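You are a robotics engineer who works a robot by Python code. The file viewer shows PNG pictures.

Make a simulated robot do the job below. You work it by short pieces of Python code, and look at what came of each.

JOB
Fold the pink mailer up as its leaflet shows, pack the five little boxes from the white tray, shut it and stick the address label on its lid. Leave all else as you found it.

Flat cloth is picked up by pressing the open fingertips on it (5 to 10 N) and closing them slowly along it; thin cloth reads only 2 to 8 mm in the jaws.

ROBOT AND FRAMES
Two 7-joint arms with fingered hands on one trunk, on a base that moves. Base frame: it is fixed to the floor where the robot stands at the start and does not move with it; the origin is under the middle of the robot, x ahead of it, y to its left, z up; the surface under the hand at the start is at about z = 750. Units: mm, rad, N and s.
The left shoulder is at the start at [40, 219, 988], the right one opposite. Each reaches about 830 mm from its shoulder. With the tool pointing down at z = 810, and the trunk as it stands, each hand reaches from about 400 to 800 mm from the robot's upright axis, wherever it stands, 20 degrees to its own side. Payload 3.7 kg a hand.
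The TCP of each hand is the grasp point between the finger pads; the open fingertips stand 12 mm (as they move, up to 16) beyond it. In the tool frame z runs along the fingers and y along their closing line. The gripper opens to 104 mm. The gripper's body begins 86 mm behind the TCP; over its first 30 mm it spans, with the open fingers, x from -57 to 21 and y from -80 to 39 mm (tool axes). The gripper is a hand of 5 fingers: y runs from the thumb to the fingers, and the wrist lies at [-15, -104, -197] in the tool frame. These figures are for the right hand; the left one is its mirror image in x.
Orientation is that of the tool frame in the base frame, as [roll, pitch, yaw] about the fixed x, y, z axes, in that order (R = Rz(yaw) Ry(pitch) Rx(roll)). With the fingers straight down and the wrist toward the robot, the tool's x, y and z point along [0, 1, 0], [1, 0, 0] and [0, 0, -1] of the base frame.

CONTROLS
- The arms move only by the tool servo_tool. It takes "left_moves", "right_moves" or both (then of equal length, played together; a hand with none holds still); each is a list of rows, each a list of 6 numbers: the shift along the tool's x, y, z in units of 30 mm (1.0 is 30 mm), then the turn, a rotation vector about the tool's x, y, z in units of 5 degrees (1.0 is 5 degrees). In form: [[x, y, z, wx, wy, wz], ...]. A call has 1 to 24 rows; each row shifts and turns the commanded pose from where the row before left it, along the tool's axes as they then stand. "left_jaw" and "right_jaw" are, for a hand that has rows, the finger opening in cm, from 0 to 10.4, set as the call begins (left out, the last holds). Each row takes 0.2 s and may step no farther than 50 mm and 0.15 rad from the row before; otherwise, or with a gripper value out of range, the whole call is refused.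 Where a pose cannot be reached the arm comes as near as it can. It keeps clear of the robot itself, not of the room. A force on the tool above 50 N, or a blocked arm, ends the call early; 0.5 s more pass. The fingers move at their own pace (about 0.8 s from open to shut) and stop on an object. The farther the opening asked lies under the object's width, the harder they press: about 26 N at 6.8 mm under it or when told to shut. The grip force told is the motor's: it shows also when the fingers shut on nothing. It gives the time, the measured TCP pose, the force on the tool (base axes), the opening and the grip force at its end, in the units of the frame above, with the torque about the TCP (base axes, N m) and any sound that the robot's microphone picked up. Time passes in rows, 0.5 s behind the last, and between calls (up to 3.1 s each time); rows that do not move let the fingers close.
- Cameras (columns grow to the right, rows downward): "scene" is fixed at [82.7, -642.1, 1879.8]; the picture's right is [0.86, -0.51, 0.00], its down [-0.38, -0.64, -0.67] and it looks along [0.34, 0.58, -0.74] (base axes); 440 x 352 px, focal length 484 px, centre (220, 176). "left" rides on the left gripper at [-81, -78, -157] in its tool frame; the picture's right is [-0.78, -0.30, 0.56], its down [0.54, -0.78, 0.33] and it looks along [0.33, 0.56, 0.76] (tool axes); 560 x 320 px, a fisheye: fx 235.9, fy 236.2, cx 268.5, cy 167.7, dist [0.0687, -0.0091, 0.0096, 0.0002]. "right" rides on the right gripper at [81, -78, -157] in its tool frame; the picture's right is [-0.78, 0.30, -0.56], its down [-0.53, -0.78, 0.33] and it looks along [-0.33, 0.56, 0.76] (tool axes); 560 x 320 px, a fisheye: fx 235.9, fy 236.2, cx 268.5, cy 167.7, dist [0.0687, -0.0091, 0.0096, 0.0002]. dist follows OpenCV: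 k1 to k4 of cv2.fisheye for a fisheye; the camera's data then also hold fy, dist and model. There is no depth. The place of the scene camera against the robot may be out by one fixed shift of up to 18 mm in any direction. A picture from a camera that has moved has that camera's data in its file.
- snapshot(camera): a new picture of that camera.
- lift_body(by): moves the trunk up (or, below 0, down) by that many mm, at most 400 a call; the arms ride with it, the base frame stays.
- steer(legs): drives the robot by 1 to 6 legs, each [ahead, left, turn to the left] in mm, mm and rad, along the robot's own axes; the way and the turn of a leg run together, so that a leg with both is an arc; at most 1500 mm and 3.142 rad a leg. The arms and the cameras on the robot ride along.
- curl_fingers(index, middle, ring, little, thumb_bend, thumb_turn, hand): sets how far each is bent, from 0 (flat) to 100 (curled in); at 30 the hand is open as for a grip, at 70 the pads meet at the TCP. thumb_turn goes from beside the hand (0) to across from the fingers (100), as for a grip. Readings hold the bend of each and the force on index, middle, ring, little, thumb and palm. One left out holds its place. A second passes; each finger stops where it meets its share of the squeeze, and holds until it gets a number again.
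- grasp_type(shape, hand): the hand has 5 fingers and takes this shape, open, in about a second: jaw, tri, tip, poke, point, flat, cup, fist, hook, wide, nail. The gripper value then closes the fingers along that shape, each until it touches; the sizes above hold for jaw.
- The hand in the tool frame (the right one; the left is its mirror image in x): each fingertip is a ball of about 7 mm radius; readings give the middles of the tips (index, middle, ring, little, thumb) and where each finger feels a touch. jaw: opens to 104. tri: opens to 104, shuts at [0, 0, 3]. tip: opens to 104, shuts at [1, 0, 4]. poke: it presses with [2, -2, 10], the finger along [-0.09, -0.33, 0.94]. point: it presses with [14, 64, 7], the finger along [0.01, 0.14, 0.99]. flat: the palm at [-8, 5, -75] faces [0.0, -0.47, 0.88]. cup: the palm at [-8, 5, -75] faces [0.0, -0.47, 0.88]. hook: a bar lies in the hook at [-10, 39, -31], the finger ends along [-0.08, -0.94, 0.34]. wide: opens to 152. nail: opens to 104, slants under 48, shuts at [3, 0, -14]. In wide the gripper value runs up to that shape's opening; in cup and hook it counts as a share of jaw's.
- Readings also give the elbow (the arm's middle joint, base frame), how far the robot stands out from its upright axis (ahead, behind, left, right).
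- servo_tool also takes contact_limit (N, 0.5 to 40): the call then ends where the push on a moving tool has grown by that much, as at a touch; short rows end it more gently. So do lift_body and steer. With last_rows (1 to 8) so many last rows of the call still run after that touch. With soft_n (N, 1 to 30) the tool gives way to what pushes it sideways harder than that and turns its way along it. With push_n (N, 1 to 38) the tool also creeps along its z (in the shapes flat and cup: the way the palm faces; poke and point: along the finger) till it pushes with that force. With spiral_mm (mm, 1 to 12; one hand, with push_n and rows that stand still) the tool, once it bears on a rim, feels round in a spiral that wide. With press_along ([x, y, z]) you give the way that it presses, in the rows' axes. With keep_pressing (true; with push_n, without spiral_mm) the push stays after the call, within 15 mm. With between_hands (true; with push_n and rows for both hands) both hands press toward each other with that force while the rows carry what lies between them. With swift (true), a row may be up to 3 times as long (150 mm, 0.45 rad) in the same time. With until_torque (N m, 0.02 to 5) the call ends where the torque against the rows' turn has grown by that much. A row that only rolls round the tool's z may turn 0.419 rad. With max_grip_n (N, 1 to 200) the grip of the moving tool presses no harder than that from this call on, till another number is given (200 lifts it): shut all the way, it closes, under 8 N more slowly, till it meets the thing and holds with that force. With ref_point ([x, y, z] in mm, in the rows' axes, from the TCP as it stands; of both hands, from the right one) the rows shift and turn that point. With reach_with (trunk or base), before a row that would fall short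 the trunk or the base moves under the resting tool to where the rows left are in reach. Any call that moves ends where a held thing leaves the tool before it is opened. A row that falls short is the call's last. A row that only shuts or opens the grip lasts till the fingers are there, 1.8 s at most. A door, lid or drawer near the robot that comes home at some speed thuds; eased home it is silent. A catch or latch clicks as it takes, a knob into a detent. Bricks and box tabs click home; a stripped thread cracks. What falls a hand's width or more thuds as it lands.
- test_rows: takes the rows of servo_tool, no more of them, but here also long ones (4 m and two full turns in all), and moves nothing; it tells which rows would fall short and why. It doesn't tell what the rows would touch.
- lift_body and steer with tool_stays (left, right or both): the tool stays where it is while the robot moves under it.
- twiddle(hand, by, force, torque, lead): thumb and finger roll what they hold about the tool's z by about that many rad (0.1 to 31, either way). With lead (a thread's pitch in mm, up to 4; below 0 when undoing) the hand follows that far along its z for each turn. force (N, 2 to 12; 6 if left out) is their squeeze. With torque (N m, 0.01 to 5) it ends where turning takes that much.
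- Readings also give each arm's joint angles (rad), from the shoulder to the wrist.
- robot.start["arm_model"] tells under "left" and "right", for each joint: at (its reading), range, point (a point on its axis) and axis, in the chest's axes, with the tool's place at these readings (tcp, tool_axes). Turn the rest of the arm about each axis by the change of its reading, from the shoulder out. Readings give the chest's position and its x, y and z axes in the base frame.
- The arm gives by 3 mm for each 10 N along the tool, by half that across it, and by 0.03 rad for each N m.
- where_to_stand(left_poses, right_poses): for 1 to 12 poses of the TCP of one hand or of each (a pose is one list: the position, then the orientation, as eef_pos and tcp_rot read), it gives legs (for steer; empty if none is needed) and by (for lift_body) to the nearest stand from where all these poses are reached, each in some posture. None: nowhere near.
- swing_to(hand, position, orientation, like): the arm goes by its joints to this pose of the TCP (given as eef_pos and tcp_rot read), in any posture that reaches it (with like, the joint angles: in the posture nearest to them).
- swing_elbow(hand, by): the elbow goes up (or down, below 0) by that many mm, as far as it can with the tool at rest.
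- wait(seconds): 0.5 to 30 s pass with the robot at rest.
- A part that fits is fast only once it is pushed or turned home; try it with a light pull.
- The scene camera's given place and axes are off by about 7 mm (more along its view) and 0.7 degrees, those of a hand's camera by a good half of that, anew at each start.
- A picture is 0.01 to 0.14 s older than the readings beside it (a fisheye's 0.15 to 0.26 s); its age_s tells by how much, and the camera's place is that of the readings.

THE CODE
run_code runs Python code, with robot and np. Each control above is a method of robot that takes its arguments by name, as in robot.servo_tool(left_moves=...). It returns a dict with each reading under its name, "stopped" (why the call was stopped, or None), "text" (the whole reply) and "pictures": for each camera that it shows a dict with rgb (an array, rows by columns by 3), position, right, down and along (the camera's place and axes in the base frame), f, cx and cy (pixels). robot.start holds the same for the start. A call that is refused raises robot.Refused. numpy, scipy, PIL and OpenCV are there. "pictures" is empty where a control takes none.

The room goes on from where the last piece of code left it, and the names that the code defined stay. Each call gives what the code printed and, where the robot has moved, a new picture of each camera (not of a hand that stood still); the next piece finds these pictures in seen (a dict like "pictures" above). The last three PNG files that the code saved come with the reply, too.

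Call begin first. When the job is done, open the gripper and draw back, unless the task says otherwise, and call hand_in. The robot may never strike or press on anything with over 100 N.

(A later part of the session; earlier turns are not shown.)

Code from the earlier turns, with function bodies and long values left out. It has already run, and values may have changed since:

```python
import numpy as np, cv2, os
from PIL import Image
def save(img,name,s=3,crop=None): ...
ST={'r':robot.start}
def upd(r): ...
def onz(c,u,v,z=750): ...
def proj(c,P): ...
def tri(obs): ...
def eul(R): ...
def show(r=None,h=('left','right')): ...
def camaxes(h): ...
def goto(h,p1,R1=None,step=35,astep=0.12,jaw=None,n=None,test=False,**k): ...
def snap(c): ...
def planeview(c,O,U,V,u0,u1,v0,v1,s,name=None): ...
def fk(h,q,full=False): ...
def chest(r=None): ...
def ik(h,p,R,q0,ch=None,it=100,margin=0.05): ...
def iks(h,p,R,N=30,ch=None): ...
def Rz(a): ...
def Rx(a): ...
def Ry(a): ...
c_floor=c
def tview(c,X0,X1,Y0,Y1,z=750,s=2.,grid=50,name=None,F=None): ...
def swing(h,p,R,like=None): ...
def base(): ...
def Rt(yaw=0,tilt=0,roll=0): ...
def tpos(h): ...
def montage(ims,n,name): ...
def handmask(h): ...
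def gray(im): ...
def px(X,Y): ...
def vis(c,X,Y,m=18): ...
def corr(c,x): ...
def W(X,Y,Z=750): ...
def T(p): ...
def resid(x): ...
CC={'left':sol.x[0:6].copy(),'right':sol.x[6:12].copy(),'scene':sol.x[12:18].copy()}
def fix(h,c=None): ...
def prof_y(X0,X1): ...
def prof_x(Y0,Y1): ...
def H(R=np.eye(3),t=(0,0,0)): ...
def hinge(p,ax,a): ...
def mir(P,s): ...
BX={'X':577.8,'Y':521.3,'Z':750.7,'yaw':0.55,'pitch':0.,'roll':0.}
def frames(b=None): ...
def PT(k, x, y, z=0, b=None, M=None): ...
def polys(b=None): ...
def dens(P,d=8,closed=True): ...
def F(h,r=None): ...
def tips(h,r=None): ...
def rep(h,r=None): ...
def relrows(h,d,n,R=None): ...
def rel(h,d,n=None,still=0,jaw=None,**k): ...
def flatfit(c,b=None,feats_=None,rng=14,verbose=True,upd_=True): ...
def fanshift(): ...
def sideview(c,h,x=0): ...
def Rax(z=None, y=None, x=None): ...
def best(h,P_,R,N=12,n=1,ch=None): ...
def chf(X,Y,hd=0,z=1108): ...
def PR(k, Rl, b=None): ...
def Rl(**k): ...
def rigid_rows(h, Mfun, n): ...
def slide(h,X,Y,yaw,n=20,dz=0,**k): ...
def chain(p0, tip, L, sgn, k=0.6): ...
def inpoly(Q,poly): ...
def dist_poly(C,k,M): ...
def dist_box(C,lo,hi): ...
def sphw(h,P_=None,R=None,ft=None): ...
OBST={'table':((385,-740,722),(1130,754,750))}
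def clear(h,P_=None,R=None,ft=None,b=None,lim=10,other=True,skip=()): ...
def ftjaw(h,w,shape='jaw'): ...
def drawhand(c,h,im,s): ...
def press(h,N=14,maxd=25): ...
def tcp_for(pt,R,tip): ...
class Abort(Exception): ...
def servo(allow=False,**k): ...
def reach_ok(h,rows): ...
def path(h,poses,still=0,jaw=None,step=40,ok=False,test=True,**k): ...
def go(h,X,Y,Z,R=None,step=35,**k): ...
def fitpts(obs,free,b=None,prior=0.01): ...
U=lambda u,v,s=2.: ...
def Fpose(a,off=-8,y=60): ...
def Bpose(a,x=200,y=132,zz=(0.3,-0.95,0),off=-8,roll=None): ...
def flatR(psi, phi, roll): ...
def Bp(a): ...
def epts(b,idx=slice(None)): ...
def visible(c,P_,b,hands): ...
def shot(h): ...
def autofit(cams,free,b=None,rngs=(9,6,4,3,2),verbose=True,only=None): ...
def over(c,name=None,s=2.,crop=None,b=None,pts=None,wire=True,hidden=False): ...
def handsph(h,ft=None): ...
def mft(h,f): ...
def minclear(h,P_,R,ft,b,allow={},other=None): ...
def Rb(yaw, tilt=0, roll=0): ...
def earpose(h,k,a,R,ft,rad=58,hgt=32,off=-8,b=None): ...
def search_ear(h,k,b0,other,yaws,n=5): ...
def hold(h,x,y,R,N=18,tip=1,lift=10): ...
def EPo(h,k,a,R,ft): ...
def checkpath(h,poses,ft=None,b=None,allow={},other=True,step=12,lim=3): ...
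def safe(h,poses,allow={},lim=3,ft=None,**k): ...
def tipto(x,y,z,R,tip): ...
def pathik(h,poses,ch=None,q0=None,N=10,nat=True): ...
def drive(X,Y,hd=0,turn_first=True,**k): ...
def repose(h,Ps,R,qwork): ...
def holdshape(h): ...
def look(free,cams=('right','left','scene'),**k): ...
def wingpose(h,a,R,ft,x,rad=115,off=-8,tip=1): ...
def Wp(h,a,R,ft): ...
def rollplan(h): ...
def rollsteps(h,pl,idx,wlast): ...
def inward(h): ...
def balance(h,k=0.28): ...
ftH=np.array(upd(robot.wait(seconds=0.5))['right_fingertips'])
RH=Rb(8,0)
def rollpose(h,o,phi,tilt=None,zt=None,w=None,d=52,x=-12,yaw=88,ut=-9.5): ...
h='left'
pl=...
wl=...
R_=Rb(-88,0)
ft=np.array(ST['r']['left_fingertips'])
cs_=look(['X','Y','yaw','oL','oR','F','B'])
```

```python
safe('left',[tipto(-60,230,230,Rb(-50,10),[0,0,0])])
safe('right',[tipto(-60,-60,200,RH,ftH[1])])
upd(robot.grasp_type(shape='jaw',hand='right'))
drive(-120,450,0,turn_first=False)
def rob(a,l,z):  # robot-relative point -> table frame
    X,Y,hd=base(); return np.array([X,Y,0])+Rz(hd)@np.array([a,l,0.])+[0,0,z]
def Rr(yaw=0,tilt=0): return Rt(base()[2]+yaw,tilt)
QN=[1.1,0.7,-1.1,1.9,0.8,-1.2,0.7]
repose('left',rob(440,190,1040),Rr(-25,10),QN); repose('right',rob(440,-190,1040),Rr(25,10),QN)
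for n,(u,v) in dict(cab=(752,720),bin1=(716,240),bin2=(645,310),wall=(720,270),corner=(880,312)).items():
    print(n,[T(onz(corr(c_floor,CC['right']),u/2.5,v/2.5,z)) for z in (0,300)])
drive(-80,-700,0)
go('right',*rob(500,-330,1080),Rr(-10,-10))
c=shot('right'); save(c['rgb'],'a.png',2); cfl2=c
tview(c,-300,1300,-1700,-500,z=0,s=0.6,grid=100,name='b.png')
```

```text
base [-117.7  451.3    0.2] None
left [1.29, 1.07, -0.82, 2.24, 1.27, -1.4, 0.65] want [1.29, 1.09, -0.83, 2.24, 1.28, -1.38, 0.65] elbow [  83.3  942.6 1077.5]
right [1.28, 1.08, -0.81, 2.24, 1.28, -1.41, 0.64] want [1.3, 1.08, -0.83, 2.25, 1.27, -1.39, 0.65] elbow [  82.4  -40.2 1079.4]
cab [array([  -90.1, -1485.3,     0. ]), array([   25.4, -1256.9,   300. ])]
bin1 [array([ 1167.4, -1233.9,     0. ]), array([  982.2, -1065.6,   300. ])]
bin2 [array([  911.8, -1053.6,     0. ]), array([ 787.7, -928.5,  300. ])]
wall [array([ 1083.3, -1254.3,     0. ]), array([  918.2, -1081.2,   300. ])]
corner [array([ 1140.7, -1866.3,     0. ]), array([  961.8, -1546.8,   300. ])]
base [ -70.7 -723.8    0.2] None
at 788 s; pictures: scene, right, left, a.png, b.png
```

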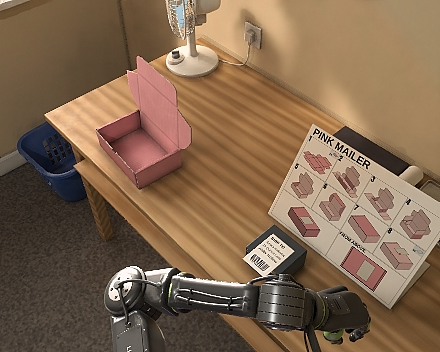

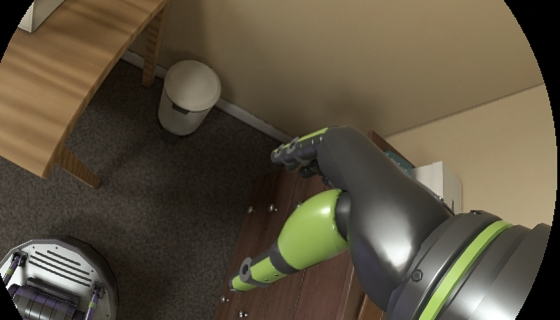

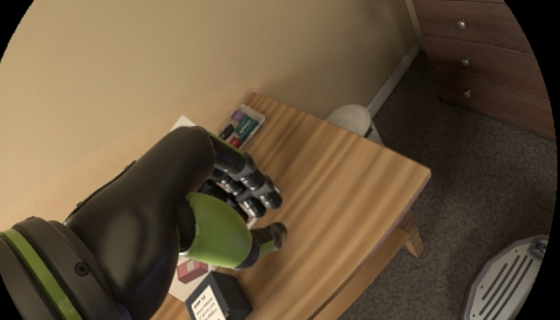

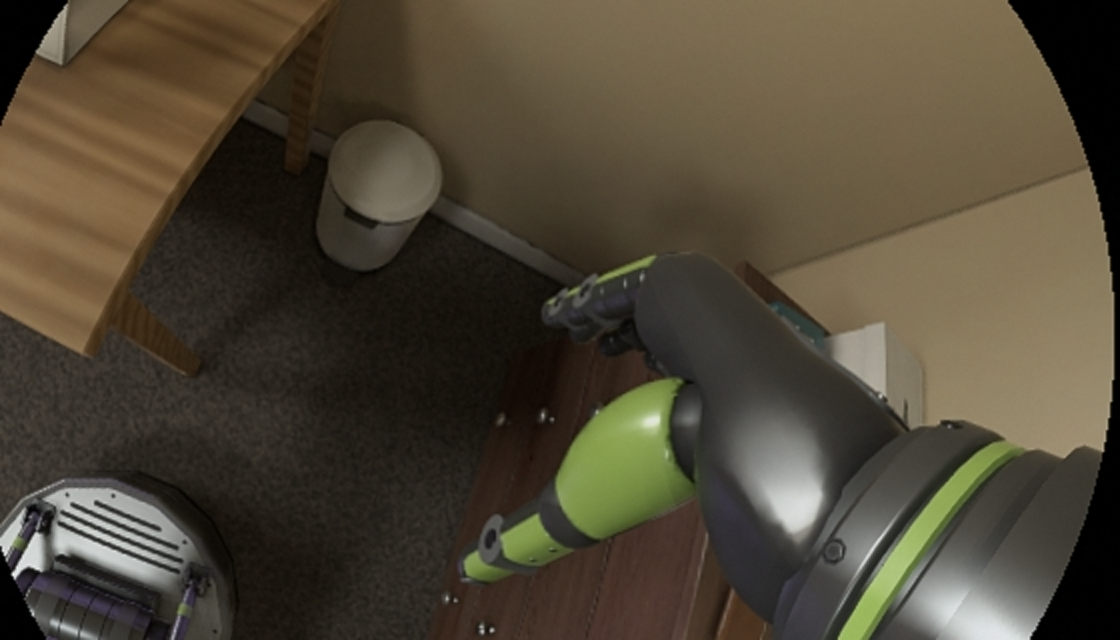

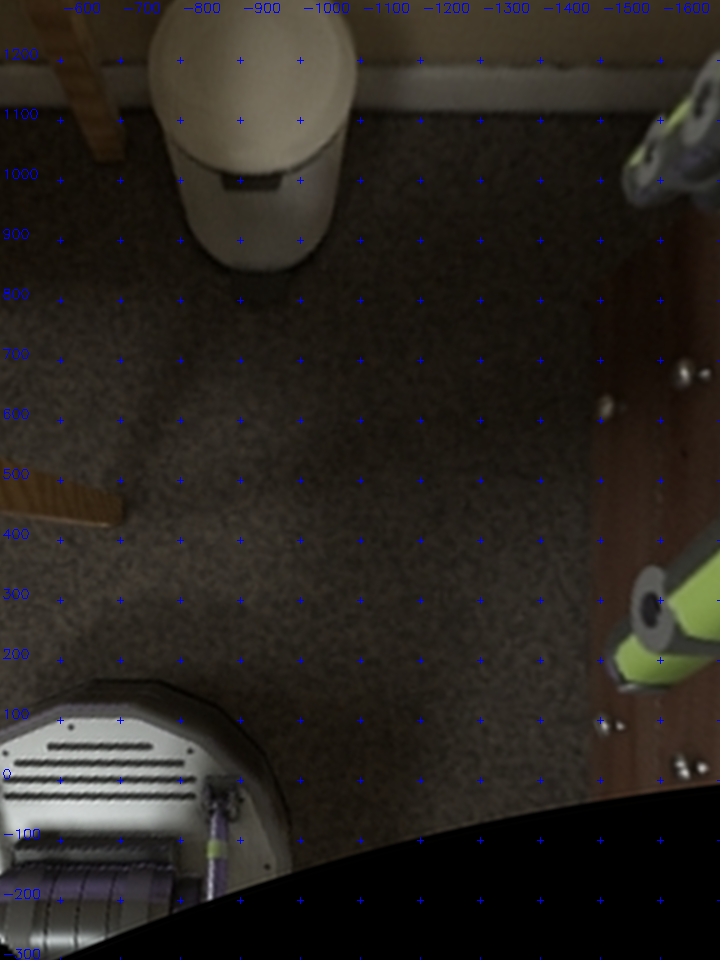

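```python
go('right',*rob(450,-150,1110),Rr(25,5)); go('left',*rob(430,260,1130),Rr(-20,5))
print(ST['r']['stands out'])
r=upd(robot.steer(legs=[[0,0,np.radians(30)]])); print(base(),r['stopped'])
drive(150,-1010,30)
drive(500,-1010,48)
print(ST['r']['stands out'],T(ST['r']['right_elbow']),T(ST['r']['left_elbow']),tpos('left'),tpos('right'))
c=shot('right'); save(c['rgb'],'a.png',2)
```

```text
[528.0, 375.0, 570.0, 513.0]
[ -69.5 -724.2   30.7] None
base [  144.3 -1008.2    29.6] None
base [  504.9 -1018.3    47.6] None
[529.0, 374.0, 570.0, 514.0] [ 1009.2 -1115.4  1126.8] [ 279.  -540.6 1117. ] [ 608.2 -525.9 1127.2] [ 921.  -789.6 1110.8]
at 801 s; pictures: scene, right, left, a.png
```

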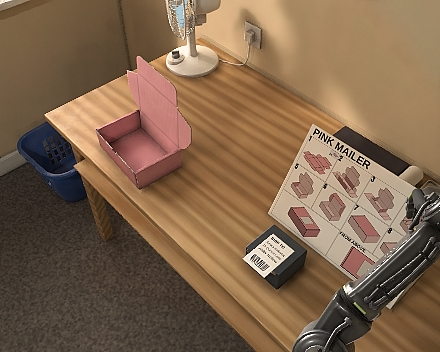

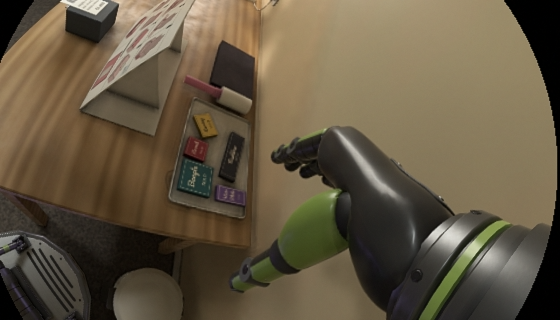

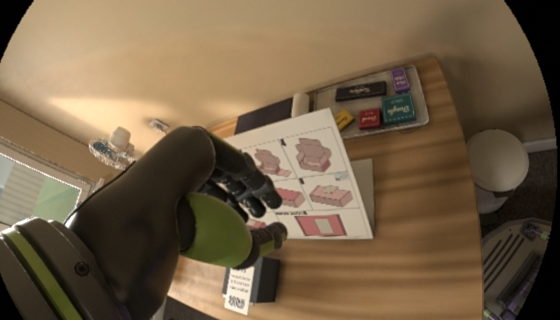

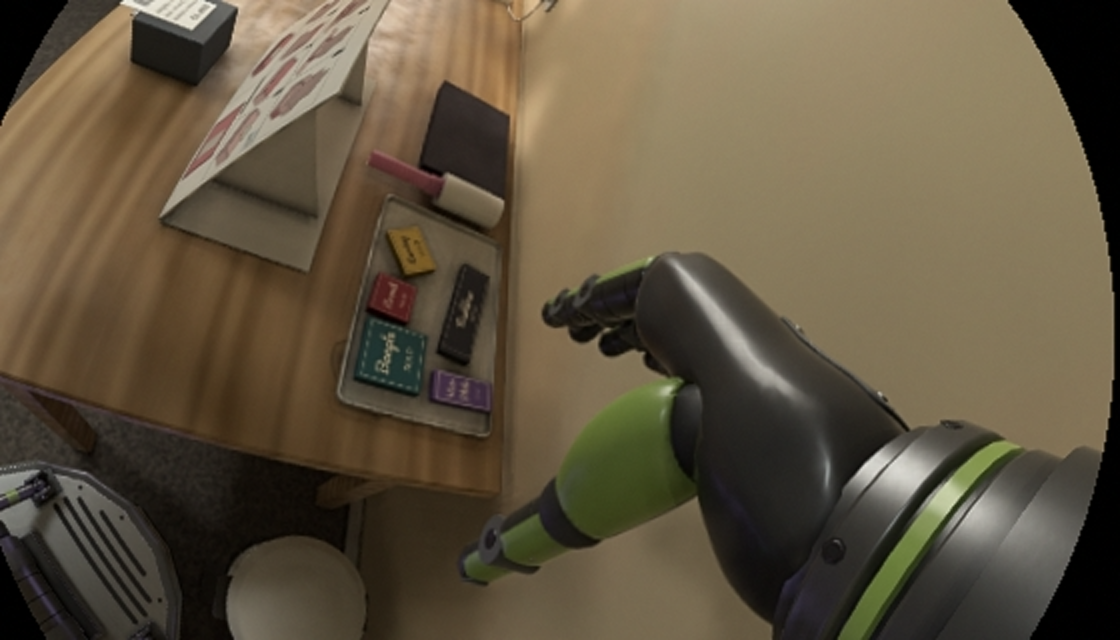

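```python
OBST.update(wall=((1135,-2000,0),(1300,1400,2400)),leaflet=((635,-530,750),(865,-95,1025)),fan=((860,520,750),(1120,800,1160)),disp=((485,-270,750),(625,-130,830)))
TV=[c]
for X,Y,Z,yaw,tilt in [(1010,-650,900,60,0),(1020,-540,900,65,-5),(1000,-700,840,70,15)]:
    safe('right',[((X,Y,Z),Rt(yaw,tilt))],lim=10); upd(robot.wait(seconds=0.5)); TV.append(shot('right')); print(ST['r']['right_joint angles'],T(ST['r']['right_elbow']))
montage([tview(c_,890,1150,-720,-330,z=780,s=2.2,grid=20) for c_ in TV[1:3]],1,'a.png')
montage([over(c_,wire=False) for c_ in TV[2:4]],1,'b.png')
```

```text
[1.262, 0.531, -1.143, 1.491, 0.881, -1.286, 0.658] [  986.  -1035.2  1034.9]
[1.433, 0.068, -1.119, 0.632, 1.016, -1.162, 0.215] [ 909.1 -908.3 1076.1]
[0.967, 0.812, -1.112, 1.82, 0.672, -0.885, 0.668] [  985.8 -1143.6   988. ]
at 807 s; pictures: scene, right, a.png, b.png
```

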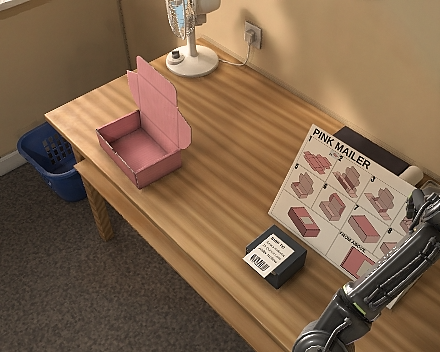

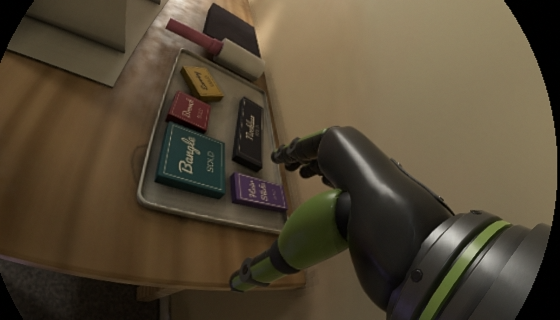

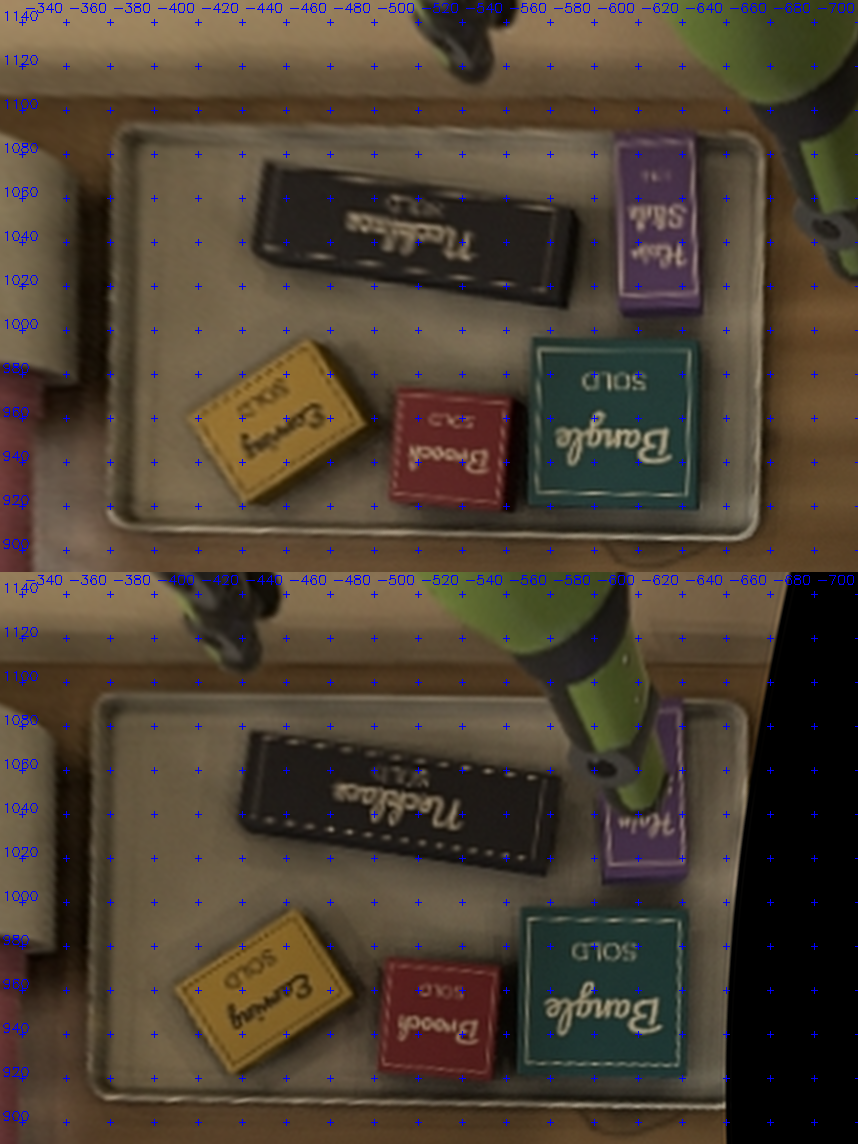

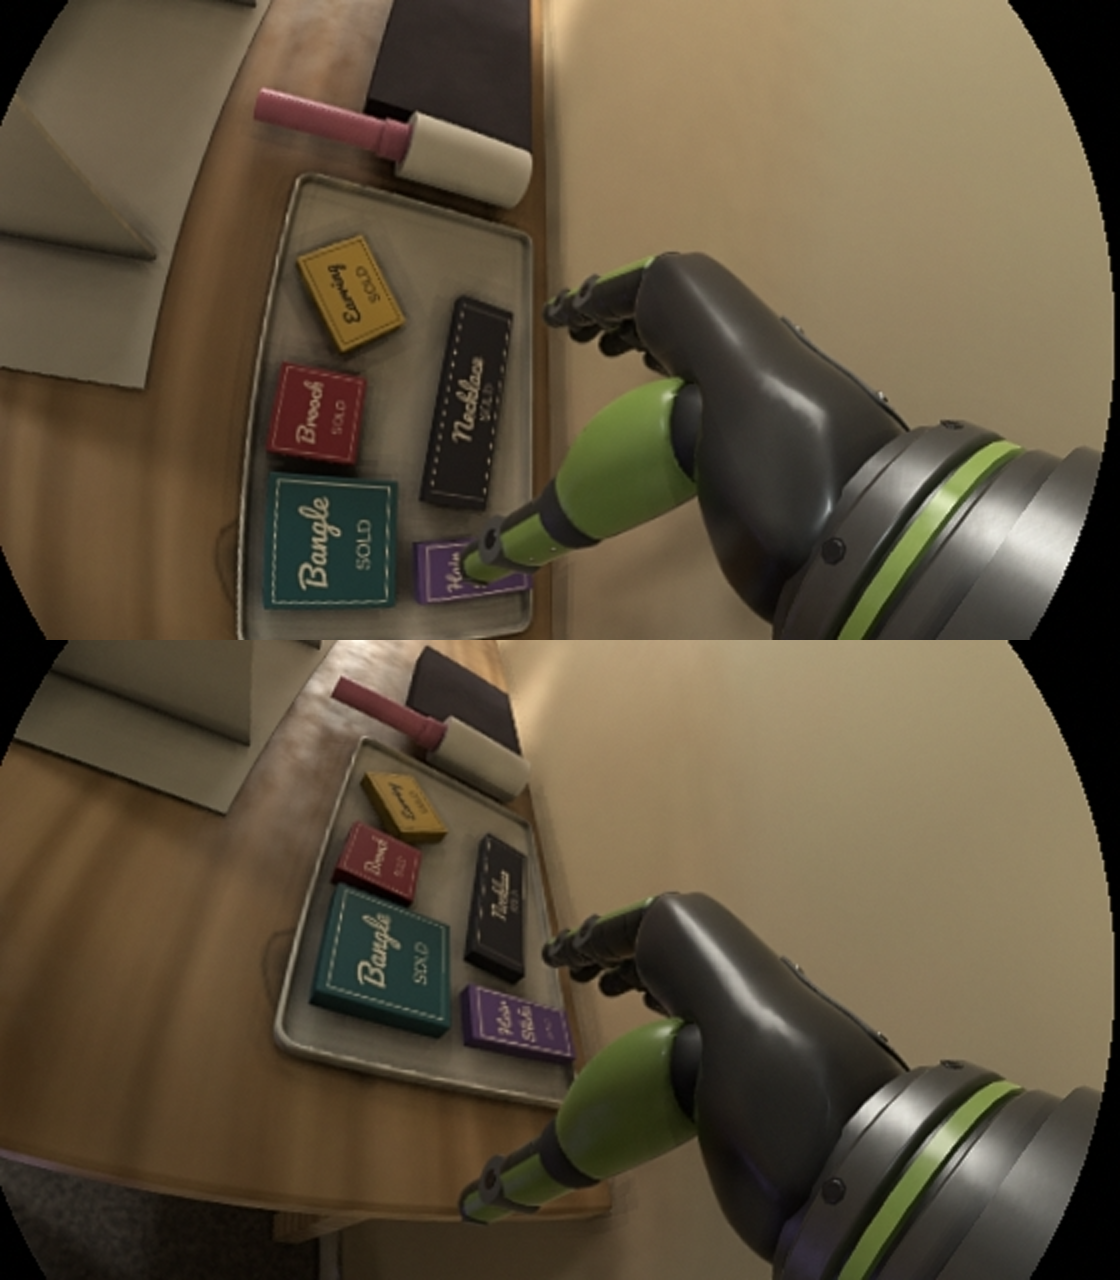

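```python
def rectq(c,X0,X1,Y0,Y1,z,s=2):
    return tview(c,X0,X1,Y0,Y1,z=z,s=s,grid=0).astype(np.float32).mean(2)
def ncc(a,b):
    a=a-a.mean();b=b-b.mean(); return float((a*b).sum()/np.sqrt((a*a).sum()*(b*b).sum()))
REG={'teal':(925,990,-620,-558),'red':(923,968,-538,-497),'yellow':(935,980,-465,-420),'black':(1030,1062,-550,-450),'purple':(1018,1075,-622,-596),'rim':(900,916,-600,-420),'rim2':(930,1070,-668,-650)}
ZT={}
for k,rg in REG.items():
    out=[]
    for i,j in ((1,2),(1,3),(2,3),(0,1)):
        if k=='purple' and 2 in (i,j): continue
        zs=np.arange(755,800,1.); sc_=[ncc(rectq(TV[i],*rg,z),rectq(TV[j],*rg,z)) for z in zs]; out.append((int(zs[np.argmax(sc_)]),round(max(sc_),2)))
    print(k,out); ZT[k]=np.median([o[0] for o in out])
montage([tview(TV[1],890,1130,-690,-350,z=z,s=3,grid=20) for z in (772,)],1,'a.png')
```

```text
teal [(768, 0.95), (771, 0.94), (770, 0.91), (776, 0.8)]
red [(768, 0.92), (771, 0.83), (770, 0.78), (783, 0.86)]
yellow [(766, 0.93), (769, 0.91), (768, 0.87), (788, 0.72)]
black [(766, 0.89), (769, 0.89), (768, 0.84), (756, 0.71)]
purple [(768, 0.84), (797, 0.72)]
rim [(762, 0.94), (761, 0.92), (762, 0.9), (772, 0.77)]
rim2 [(755, 0.96), (760, 0.98), (756, 0.96), (763, 0.9)]
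at 807 s; pictures: a.png
```

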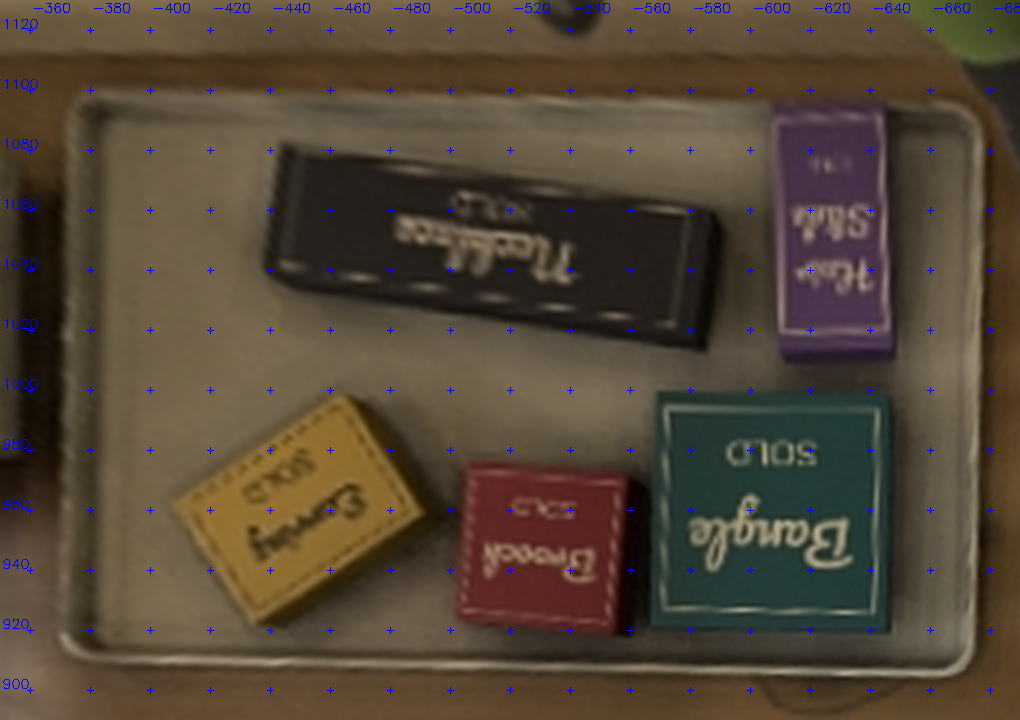

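```python
GR={'black':((1049,-512),-9,44),'purple':((1054,-627),92,37),'yellow':((960.5,-450),33,49),'teal':((985,-607),90,80),'red':((948,-531),86,53)}
for b_ in [(505,-1018,48,1108),(545,-985,48,1108),(545,-985,35,1060),(560,-990,55,1060)]:
    print(b_)
    for k,(xy,yaw,w) in GR.items():
        R=Rt(yaw,0); res=pathik('right',[((*xy,860),R),((*xy,765),R)],chf(*b_),q0=[1.2,0.5,-1.1,1.4,0.8,-1.2,0.6])
        ch=chf(*b_); el=T(ch[1]@fk('right',res[2],True)[2][3]+ch[0])
        print('   ',k,res[0],res[2],np.round(el))
```

```text
(505, -1018, 48, 1108)
    black -0.25 [1.31, -0.33, -1.17, 0.04, 0.37, -1.23, 1.56] [ 798. -844. 1040.]
    purple 0.78 [1.13, 0.38, -1.09, 0.85, 1.35, -0.93, -0.49] [ 956. -999.  988.]
    yellow -0.18 [1.29, -0.4, -1.52, 0.03, 0.83, -0.87, 0.99] [ 773. -838. 1031.]
    teal 0.77 [1.09, 0.37, -1.16, 1.09, 1.16, -0.91, -0.14] [  950. -1000.   975.]
    red 0.49 [1.17, 0.08, -1.17, 0.75, 1.09, -0.87, -0.09] [ 899. -922.  992.]
(545, -985, 48, 1108)
    black -0.11 [1.22, -0.2, -1.14, 0.43, 0.31, -1.46, 1.65] [ 871. -833. 1011.]
    purple 0.91 [1.05, 0.54, -1.13, 1.22, 1.24, -0.92, -0.23] [ 1011. -1018.   975.]
    yellow -0.02 [1.28, -0.4, -1.21, 0.07, 0.51, -0.93, 1.03] [ 815. -805. 1034.]
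    teal 0.88 [1.03, 0.49, -1.18, 1.39, 1.03, -0.95, 0.09] [ 1003. -1006.   966.]
    red 0.63 [1.1, 0.23, -1.21, 1.13, 0.94, -0.94, 0.19] [ 965. -930.  972.]
(545, -985, 35, 1060)
    black -0.4 [1.37, -0.4, -1.24, 0.03, 0.43, -1.31, 1.53] [ 853. -867. 1010.]
    purple 0.59 [1.21, 0.19, -1.15, 0.94, 1.31, -1.02, -0.39] [  972. -1007.   957.]
    yellow -0.44 [1.36, -0.4, -1.43, 0.03, 0.75, -0.97, 0.96] [ 851. -868. 1004.]
    teal 0.57 [1.17, 0.16, -1.21, 1.16, 1.14, -1.02, -0.07] [  963. -1001.   943.]
    red 0.28 [1.22, -0.12, -1.22, 0.83, 1.06, -0.97, -0.02] [ 914. -927.  959.]
(560, -990, 55, 1060)
    black 0.22 [1.33, -0.18, -1.1, 0.29, 0.36, -1.49, 1.61] [ 876. -794.  996.]
    purple 0.81 [1.05, 0.75, -1.07, 1.47, 1.21, -1.01, -0.04] [ 1054. -1024.   947.]
    yellow 0.32 [1.25, -0.08, -1.2, 0.72, 0.47, -1.31, 1.19] [ 900. -813.  968.]
    teal 0.76 [1.04, 0.66, -1.12, 1.61, 1.02, -1.06, 0.25] [1043. -999.  935.]
    red 0.75 [1.12, 0.41, -1.16, 1.37, 0.91, -1.08, 0.36] [1009. -925.  937.]
at 807 s; pictures: none, as the robot has not moved
```

```python
print('leaflet plate',T(onz(TV[2],145/2,387/2,752)),'prop',T(onz(TV[2],157/2,260/2,752)),'wall',T(onz(TV[2],548/2,300/2,750)),T(onz(TV[1],*proj(TV[1],W(1112,-560,772)),750)))
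def elbow(h='right'): return np.round(T(ST['r'][h+'_elbow']))
safe('right',[((1000,-620,930),Rt(45,0))],lim=10); print(elbow())
def driveT(X,Y,hd,**k):  # one arc-free move: turn, then shift, with options
    return drive(X,Y,hd,**k)
drive(555,-978,55,tool_stays='right'); print(elbow(),tpos('right'),tpos('left'))
r=upd(robot.lift_body(by=-55,tool_stays='right')); print(elbow(),r['chest position'])
upd(robot.grasp_type(shape='tri',hand='right'))
safe('right',[((1030,-530,880),Rt(5,0)),((1049,-512,825),Rt(-9,0))],lim=10,jaw=6.0); print(elbow(),ST['r']['right_joint angles'])
upd(robot.wait(seconds=0.5)); c=shot('right')
def hoverview(c,z=771,name='a.png',rad=95):
    p=tpos('right'); im=tview(c,p[0]-rad,p[0]+rad,p[1]-rad,p[1]+rad,z=z,s=4.5,grid=20)
    for t in list(tips('right')[[0,1,4]])+[p]:
        cv2.circle(im,(int((p[1]+rad-t[1])*4.5),int((p[0]+rad-t[0])*4.5)),32 if t is not p else 4,(0,255,0),1)
    Image.fromarray(im).save(name)
hoverview(c); print(tips('right'))
```

```text
leaflet plate [ 840.4 -523.7  752. ] prop [ 830.4 -442.6  752. ] wall [1130.1 -413.4  750. ] [1128.8 -550.9  750. ]
[ 964. -987. 1045.]
base [ 536.3 -998.6   54.8] stopped in leg 2: the robot was blocked (base on something outside, right, 0.04 m up); the commanded pose is now the measured one
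Traceback (most recent call last):
  File "code99", line 7, in <module>
    drive(555,-978,55,tool_stays='right'); print(elbow(),tpos('right'),tpos('left'))
    ~~~~~^^^^^^^^^^^^^^^^^^^^^^^^^^^^^^^^
  File "code66", line 7, in drive
    if r['stopped']: raise Abort(r['stopped'])
                     ^^^^^^^^^^^^^^^^^^^^^^^^^
Abort: stopped in leg 2: the robot was blocked (base on something outside, right, 0.04 m up); the commanded pose is now the measured one
at 814 s; pictures: scene, right, left
```

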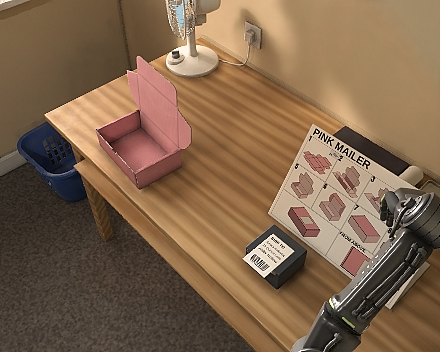

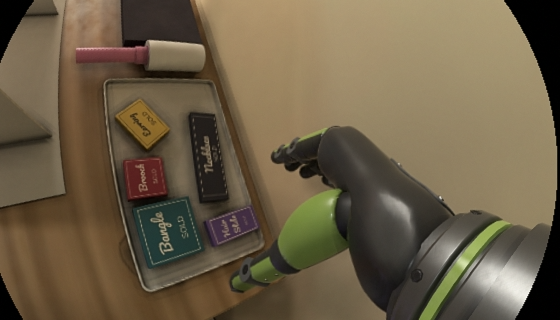

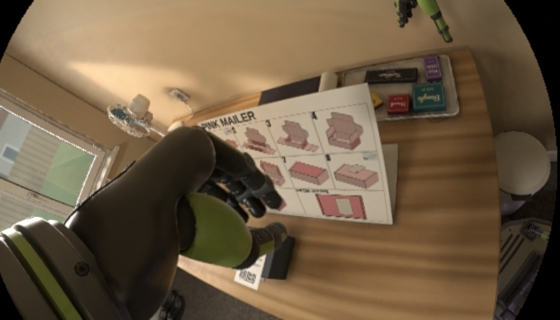

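```python
import inspect
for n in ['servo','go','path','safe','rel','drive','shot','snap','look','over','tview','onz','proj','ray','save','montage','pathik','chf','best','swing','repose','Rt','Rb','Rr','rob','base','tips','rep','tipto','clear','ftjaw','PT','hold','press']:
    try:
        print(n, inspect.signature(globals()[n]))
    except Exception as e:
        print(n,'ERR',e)
print(BX)
print(base()); rep('right'); rep('left')
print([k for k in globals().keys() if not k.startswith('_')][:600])
```

```text
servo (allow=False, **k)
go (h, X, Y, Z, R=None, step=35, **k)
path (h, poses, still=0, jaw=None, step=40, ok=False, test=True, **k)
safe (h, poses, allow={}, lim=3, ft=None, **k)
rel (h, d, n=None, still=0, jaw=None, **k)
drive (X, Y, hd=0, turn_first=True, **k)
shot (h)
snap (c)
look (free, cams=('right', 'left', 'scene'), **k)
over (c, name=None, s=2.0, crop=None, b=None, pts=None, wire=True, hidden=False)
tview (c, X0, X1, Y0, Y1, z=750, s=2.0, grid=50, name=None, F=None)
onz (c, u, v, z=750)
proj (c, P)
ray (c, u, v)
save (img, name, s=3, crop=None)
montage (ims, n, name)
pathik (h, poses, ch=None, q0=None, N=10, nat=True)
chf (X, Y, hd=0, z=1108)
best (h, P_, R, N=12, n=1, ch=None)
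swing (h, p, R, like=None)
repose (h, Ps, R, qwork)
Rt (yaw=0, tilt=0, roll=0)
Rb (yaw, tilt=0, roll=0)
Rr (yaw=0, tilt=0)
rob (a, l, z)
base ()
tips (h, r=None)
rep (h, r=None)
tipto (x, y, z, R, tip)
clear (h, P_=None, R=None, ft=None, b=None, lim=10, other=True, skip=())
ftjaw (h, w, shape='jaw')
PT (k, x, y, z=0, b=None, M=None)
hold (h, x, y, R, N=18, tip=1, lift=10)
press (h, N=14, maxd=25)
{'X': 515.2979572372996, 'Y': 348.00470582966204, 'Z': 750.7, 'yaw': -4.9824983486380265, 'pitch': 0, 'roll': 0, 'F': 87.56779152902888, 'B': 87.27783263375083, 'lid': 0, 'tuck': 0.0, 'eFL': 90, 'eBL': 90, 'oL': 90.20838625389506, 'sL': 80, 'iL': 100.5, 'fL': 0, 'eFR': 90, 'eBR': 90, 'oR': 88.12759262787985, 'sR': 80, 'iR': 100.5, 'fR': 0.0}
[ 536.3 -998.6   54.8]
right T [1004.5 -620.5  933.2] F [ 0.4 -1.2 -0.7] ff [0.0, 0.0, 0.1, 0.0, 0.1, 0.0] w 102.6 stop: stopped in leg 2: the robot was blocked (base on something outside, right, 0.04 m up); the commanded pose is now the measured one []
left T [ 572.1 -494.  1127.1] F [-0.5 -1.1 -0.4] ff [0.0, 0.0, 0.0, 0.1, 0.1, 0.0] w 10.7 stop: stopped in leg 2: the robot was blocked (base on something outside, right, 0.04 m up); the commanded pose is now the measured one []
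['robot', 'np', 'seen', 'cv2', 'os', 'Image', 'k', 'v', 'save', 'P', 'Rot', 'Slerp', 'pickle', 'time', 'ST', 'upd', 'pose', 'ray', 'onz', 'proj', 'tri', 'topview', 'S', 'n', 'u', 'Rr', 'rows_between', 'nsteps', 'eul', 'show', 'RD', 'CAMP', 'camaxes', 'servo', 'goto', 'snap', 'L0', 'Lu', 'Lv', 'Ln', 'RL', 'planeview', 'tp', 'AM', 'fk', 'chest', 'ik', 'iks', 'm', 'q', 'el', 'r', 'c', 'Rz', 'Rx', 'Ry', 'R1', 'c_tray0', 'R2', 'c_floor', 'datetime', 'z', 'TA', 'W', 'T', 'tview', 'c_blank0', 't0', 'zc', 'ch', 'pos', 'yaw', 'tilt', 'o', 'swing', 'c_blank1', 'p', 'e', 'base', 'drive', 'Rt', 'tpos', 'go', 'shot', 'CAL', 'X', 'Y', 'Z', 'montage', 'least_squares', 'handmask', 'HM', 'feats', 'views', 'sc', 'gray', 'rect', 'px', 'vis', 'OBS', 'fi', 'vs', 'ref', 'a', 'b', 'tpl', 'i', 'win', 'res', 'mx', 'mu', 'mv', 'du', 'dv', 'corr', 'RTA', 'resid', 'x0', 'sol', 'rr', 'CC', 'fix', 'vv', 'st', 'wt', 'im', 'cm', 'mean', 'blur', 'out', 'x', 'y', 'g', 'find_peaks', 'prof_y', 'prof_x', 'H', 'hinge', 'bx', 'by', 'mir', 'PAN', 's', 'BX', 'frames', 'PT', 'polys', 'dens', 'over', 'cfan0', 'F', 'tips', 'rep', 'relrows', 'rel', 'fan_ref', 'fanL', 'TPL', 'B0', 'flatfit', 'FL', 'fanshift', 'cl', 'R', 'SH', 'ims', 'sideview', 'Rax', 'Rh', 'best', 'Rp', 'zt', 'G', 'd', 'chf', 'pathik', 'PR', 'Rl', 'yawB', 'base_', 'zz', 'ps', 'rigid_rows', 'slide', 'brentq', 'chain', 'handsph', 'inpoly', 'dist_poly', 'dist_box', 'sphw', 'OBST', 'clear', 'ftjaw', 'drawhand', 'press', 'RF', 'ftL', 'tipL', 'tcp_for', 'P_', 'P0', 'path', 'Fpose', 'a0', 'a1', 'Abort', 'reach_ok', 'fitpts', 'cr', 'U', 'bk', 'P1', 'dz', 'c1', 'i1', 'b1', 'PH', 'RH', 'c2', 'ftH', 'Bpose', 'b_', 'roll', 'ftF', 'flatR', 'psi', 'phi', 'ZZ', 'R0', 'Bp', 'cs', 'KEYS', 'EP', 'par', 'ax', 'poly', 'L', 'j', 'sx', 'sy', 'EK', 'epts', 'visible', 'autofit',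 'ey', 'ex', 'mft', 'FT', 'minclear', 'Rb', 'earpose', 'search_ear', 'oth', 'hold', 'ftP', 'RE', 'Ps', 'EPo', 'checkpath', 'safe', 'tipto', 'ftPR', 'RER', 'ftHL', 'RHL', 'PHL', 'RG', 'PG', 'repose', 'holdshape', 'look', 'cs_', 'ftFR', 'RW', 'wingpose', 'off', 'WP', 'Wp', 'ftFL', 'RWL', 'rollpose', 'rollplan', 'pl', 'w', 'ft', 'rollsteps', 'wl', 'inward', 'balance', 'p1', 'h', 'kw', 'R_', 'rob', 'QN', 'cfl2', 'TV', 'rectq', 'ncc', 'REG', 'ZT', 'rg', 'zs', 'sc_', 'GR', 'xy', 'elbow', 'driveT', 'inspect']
at 814 s; pictures: none, as the robot has not moved
```

```python
cr=shot('right'); cl=shot('left'); cs=shot('scene')
montage([cv2.resize(x['rgb'],(840,480)) for x in (cr,cl,cfl2,TV[0])],2,'a.png')
save(cs['rgb'],'s.png',2)
print(T(cfl2['position']), T(TV[0]['position']), T(cr['position']))
```

```text
[ 395.6 -962.  1251. ] [ 813.6 -851.2 1260.8] [ 889.9 -616.3 1090.7]
at 814 s; pictures: a.png, s.png
```

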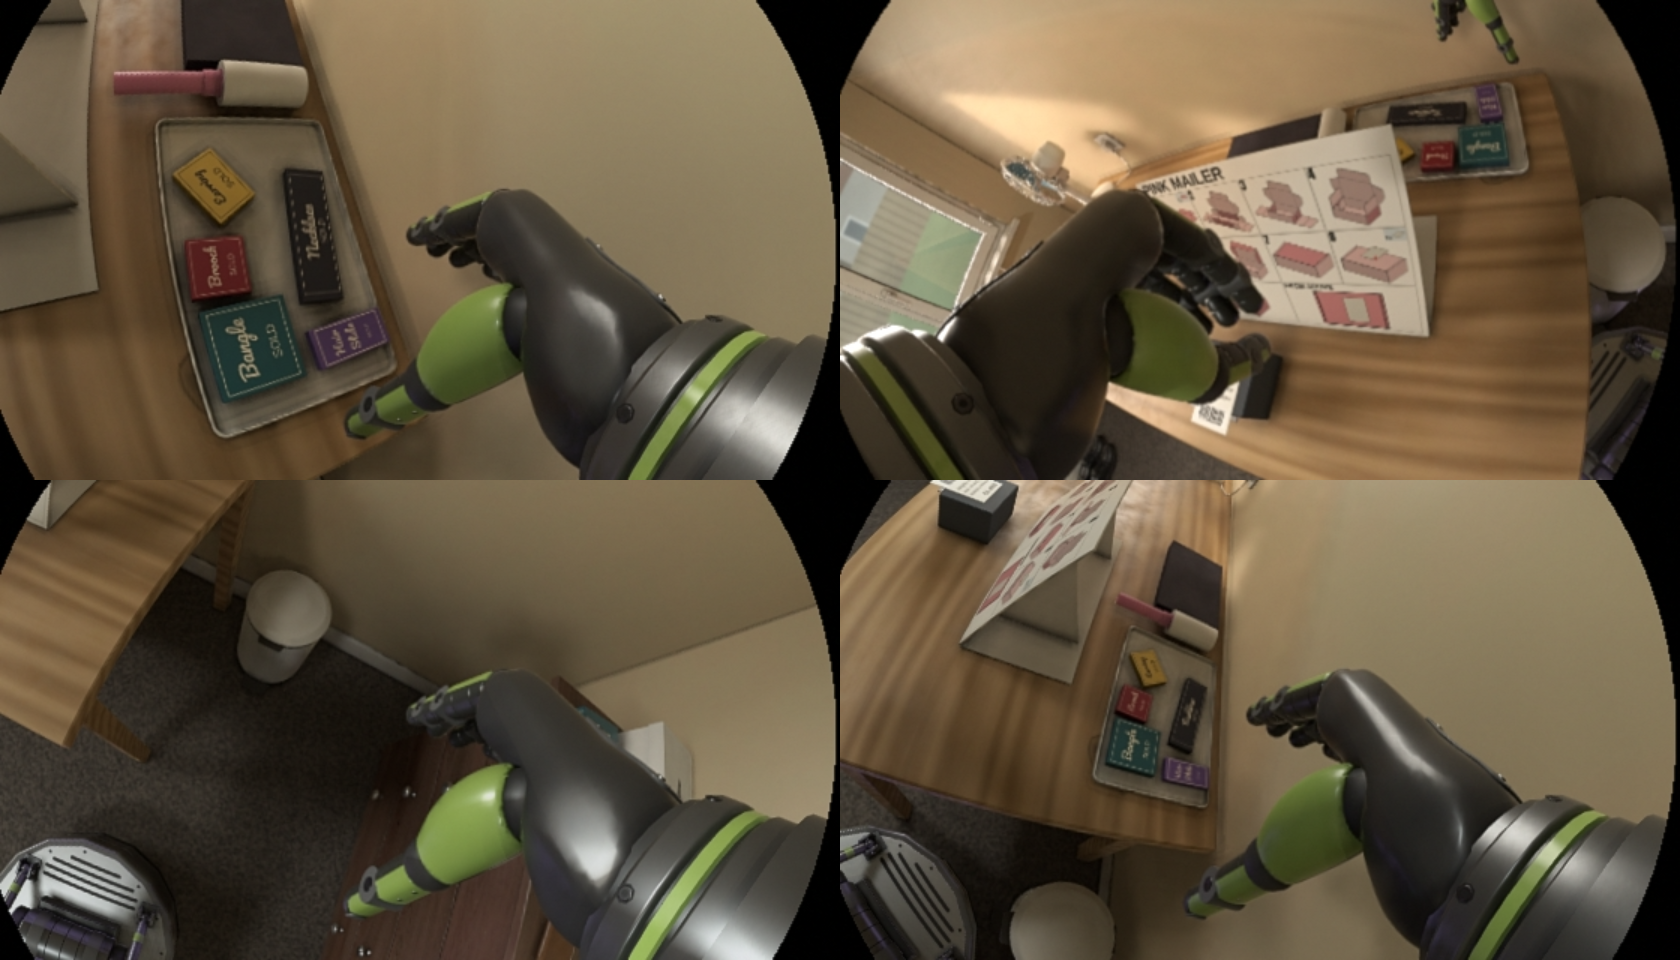

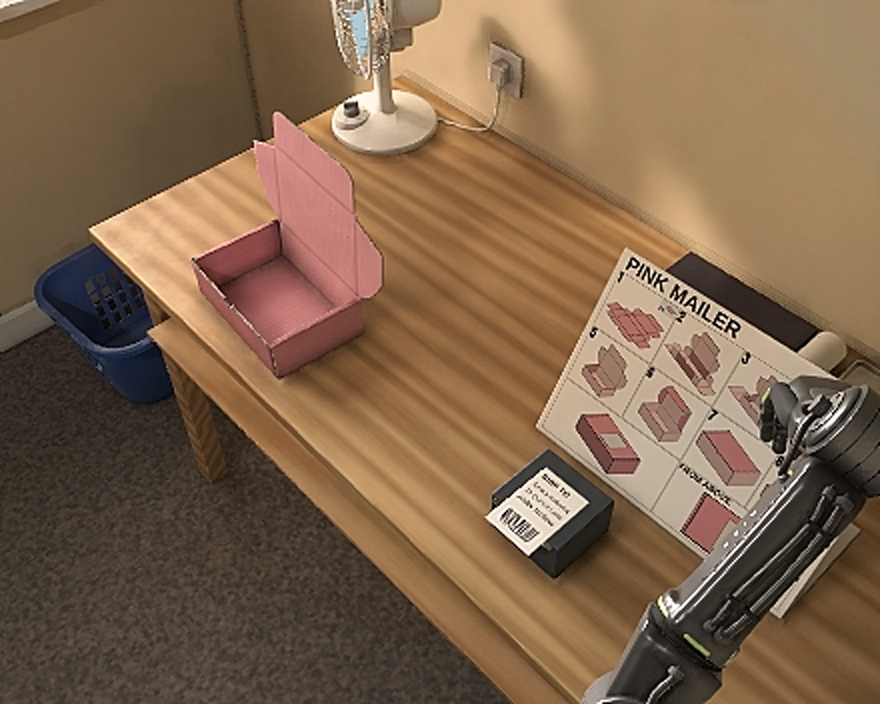

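```python
try:
    pb=tri([(cfl2,191.3,84.7),(TV[0],148.7,305)])
except Exception as e:
    print(e); pb=None
print(pb)
zb=270
for zb in (270,):
    ims=[tview(c,650,1150,-1200,-700,z=zb,s=1.0,grid=100) for c in (cfl2,TV[0],cl)]
montage(ims,3,'a.png')
```

```text
(array([1147.4, -697.8,  329.9]), [0.8907861928252535, 1.1217212378990955])
at 814 s; pictures: a.png
```

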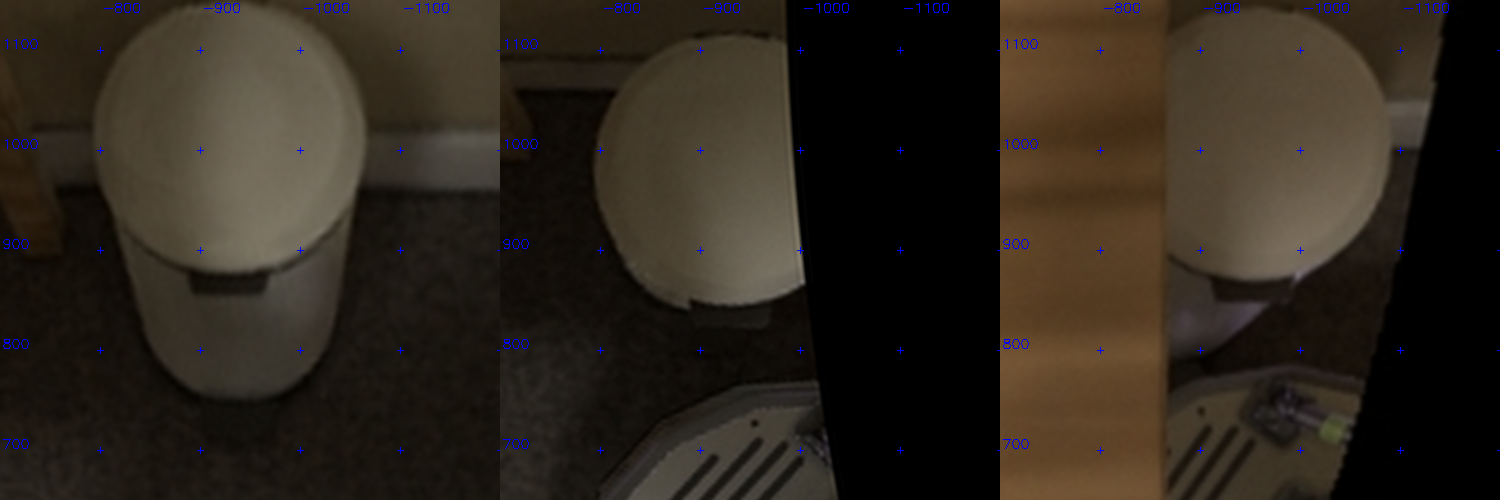

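```python
ims=[tview(c,650,1150,-1200,-700,z=325,s=1.0,grid=100) for c in (cfl2,TV[0],cl)]
ims2=[np.clip(tview(c,650,1150,-1200,-700,z=30,s=1.0,grid=100).astype(float)*2.2,0,255).astype(np.uint8) for c in (cfl2,TV[0],cl)]
montage(ims+ims2,3,'a.png')
```

```text
at 814 s; pictures: a.png
```

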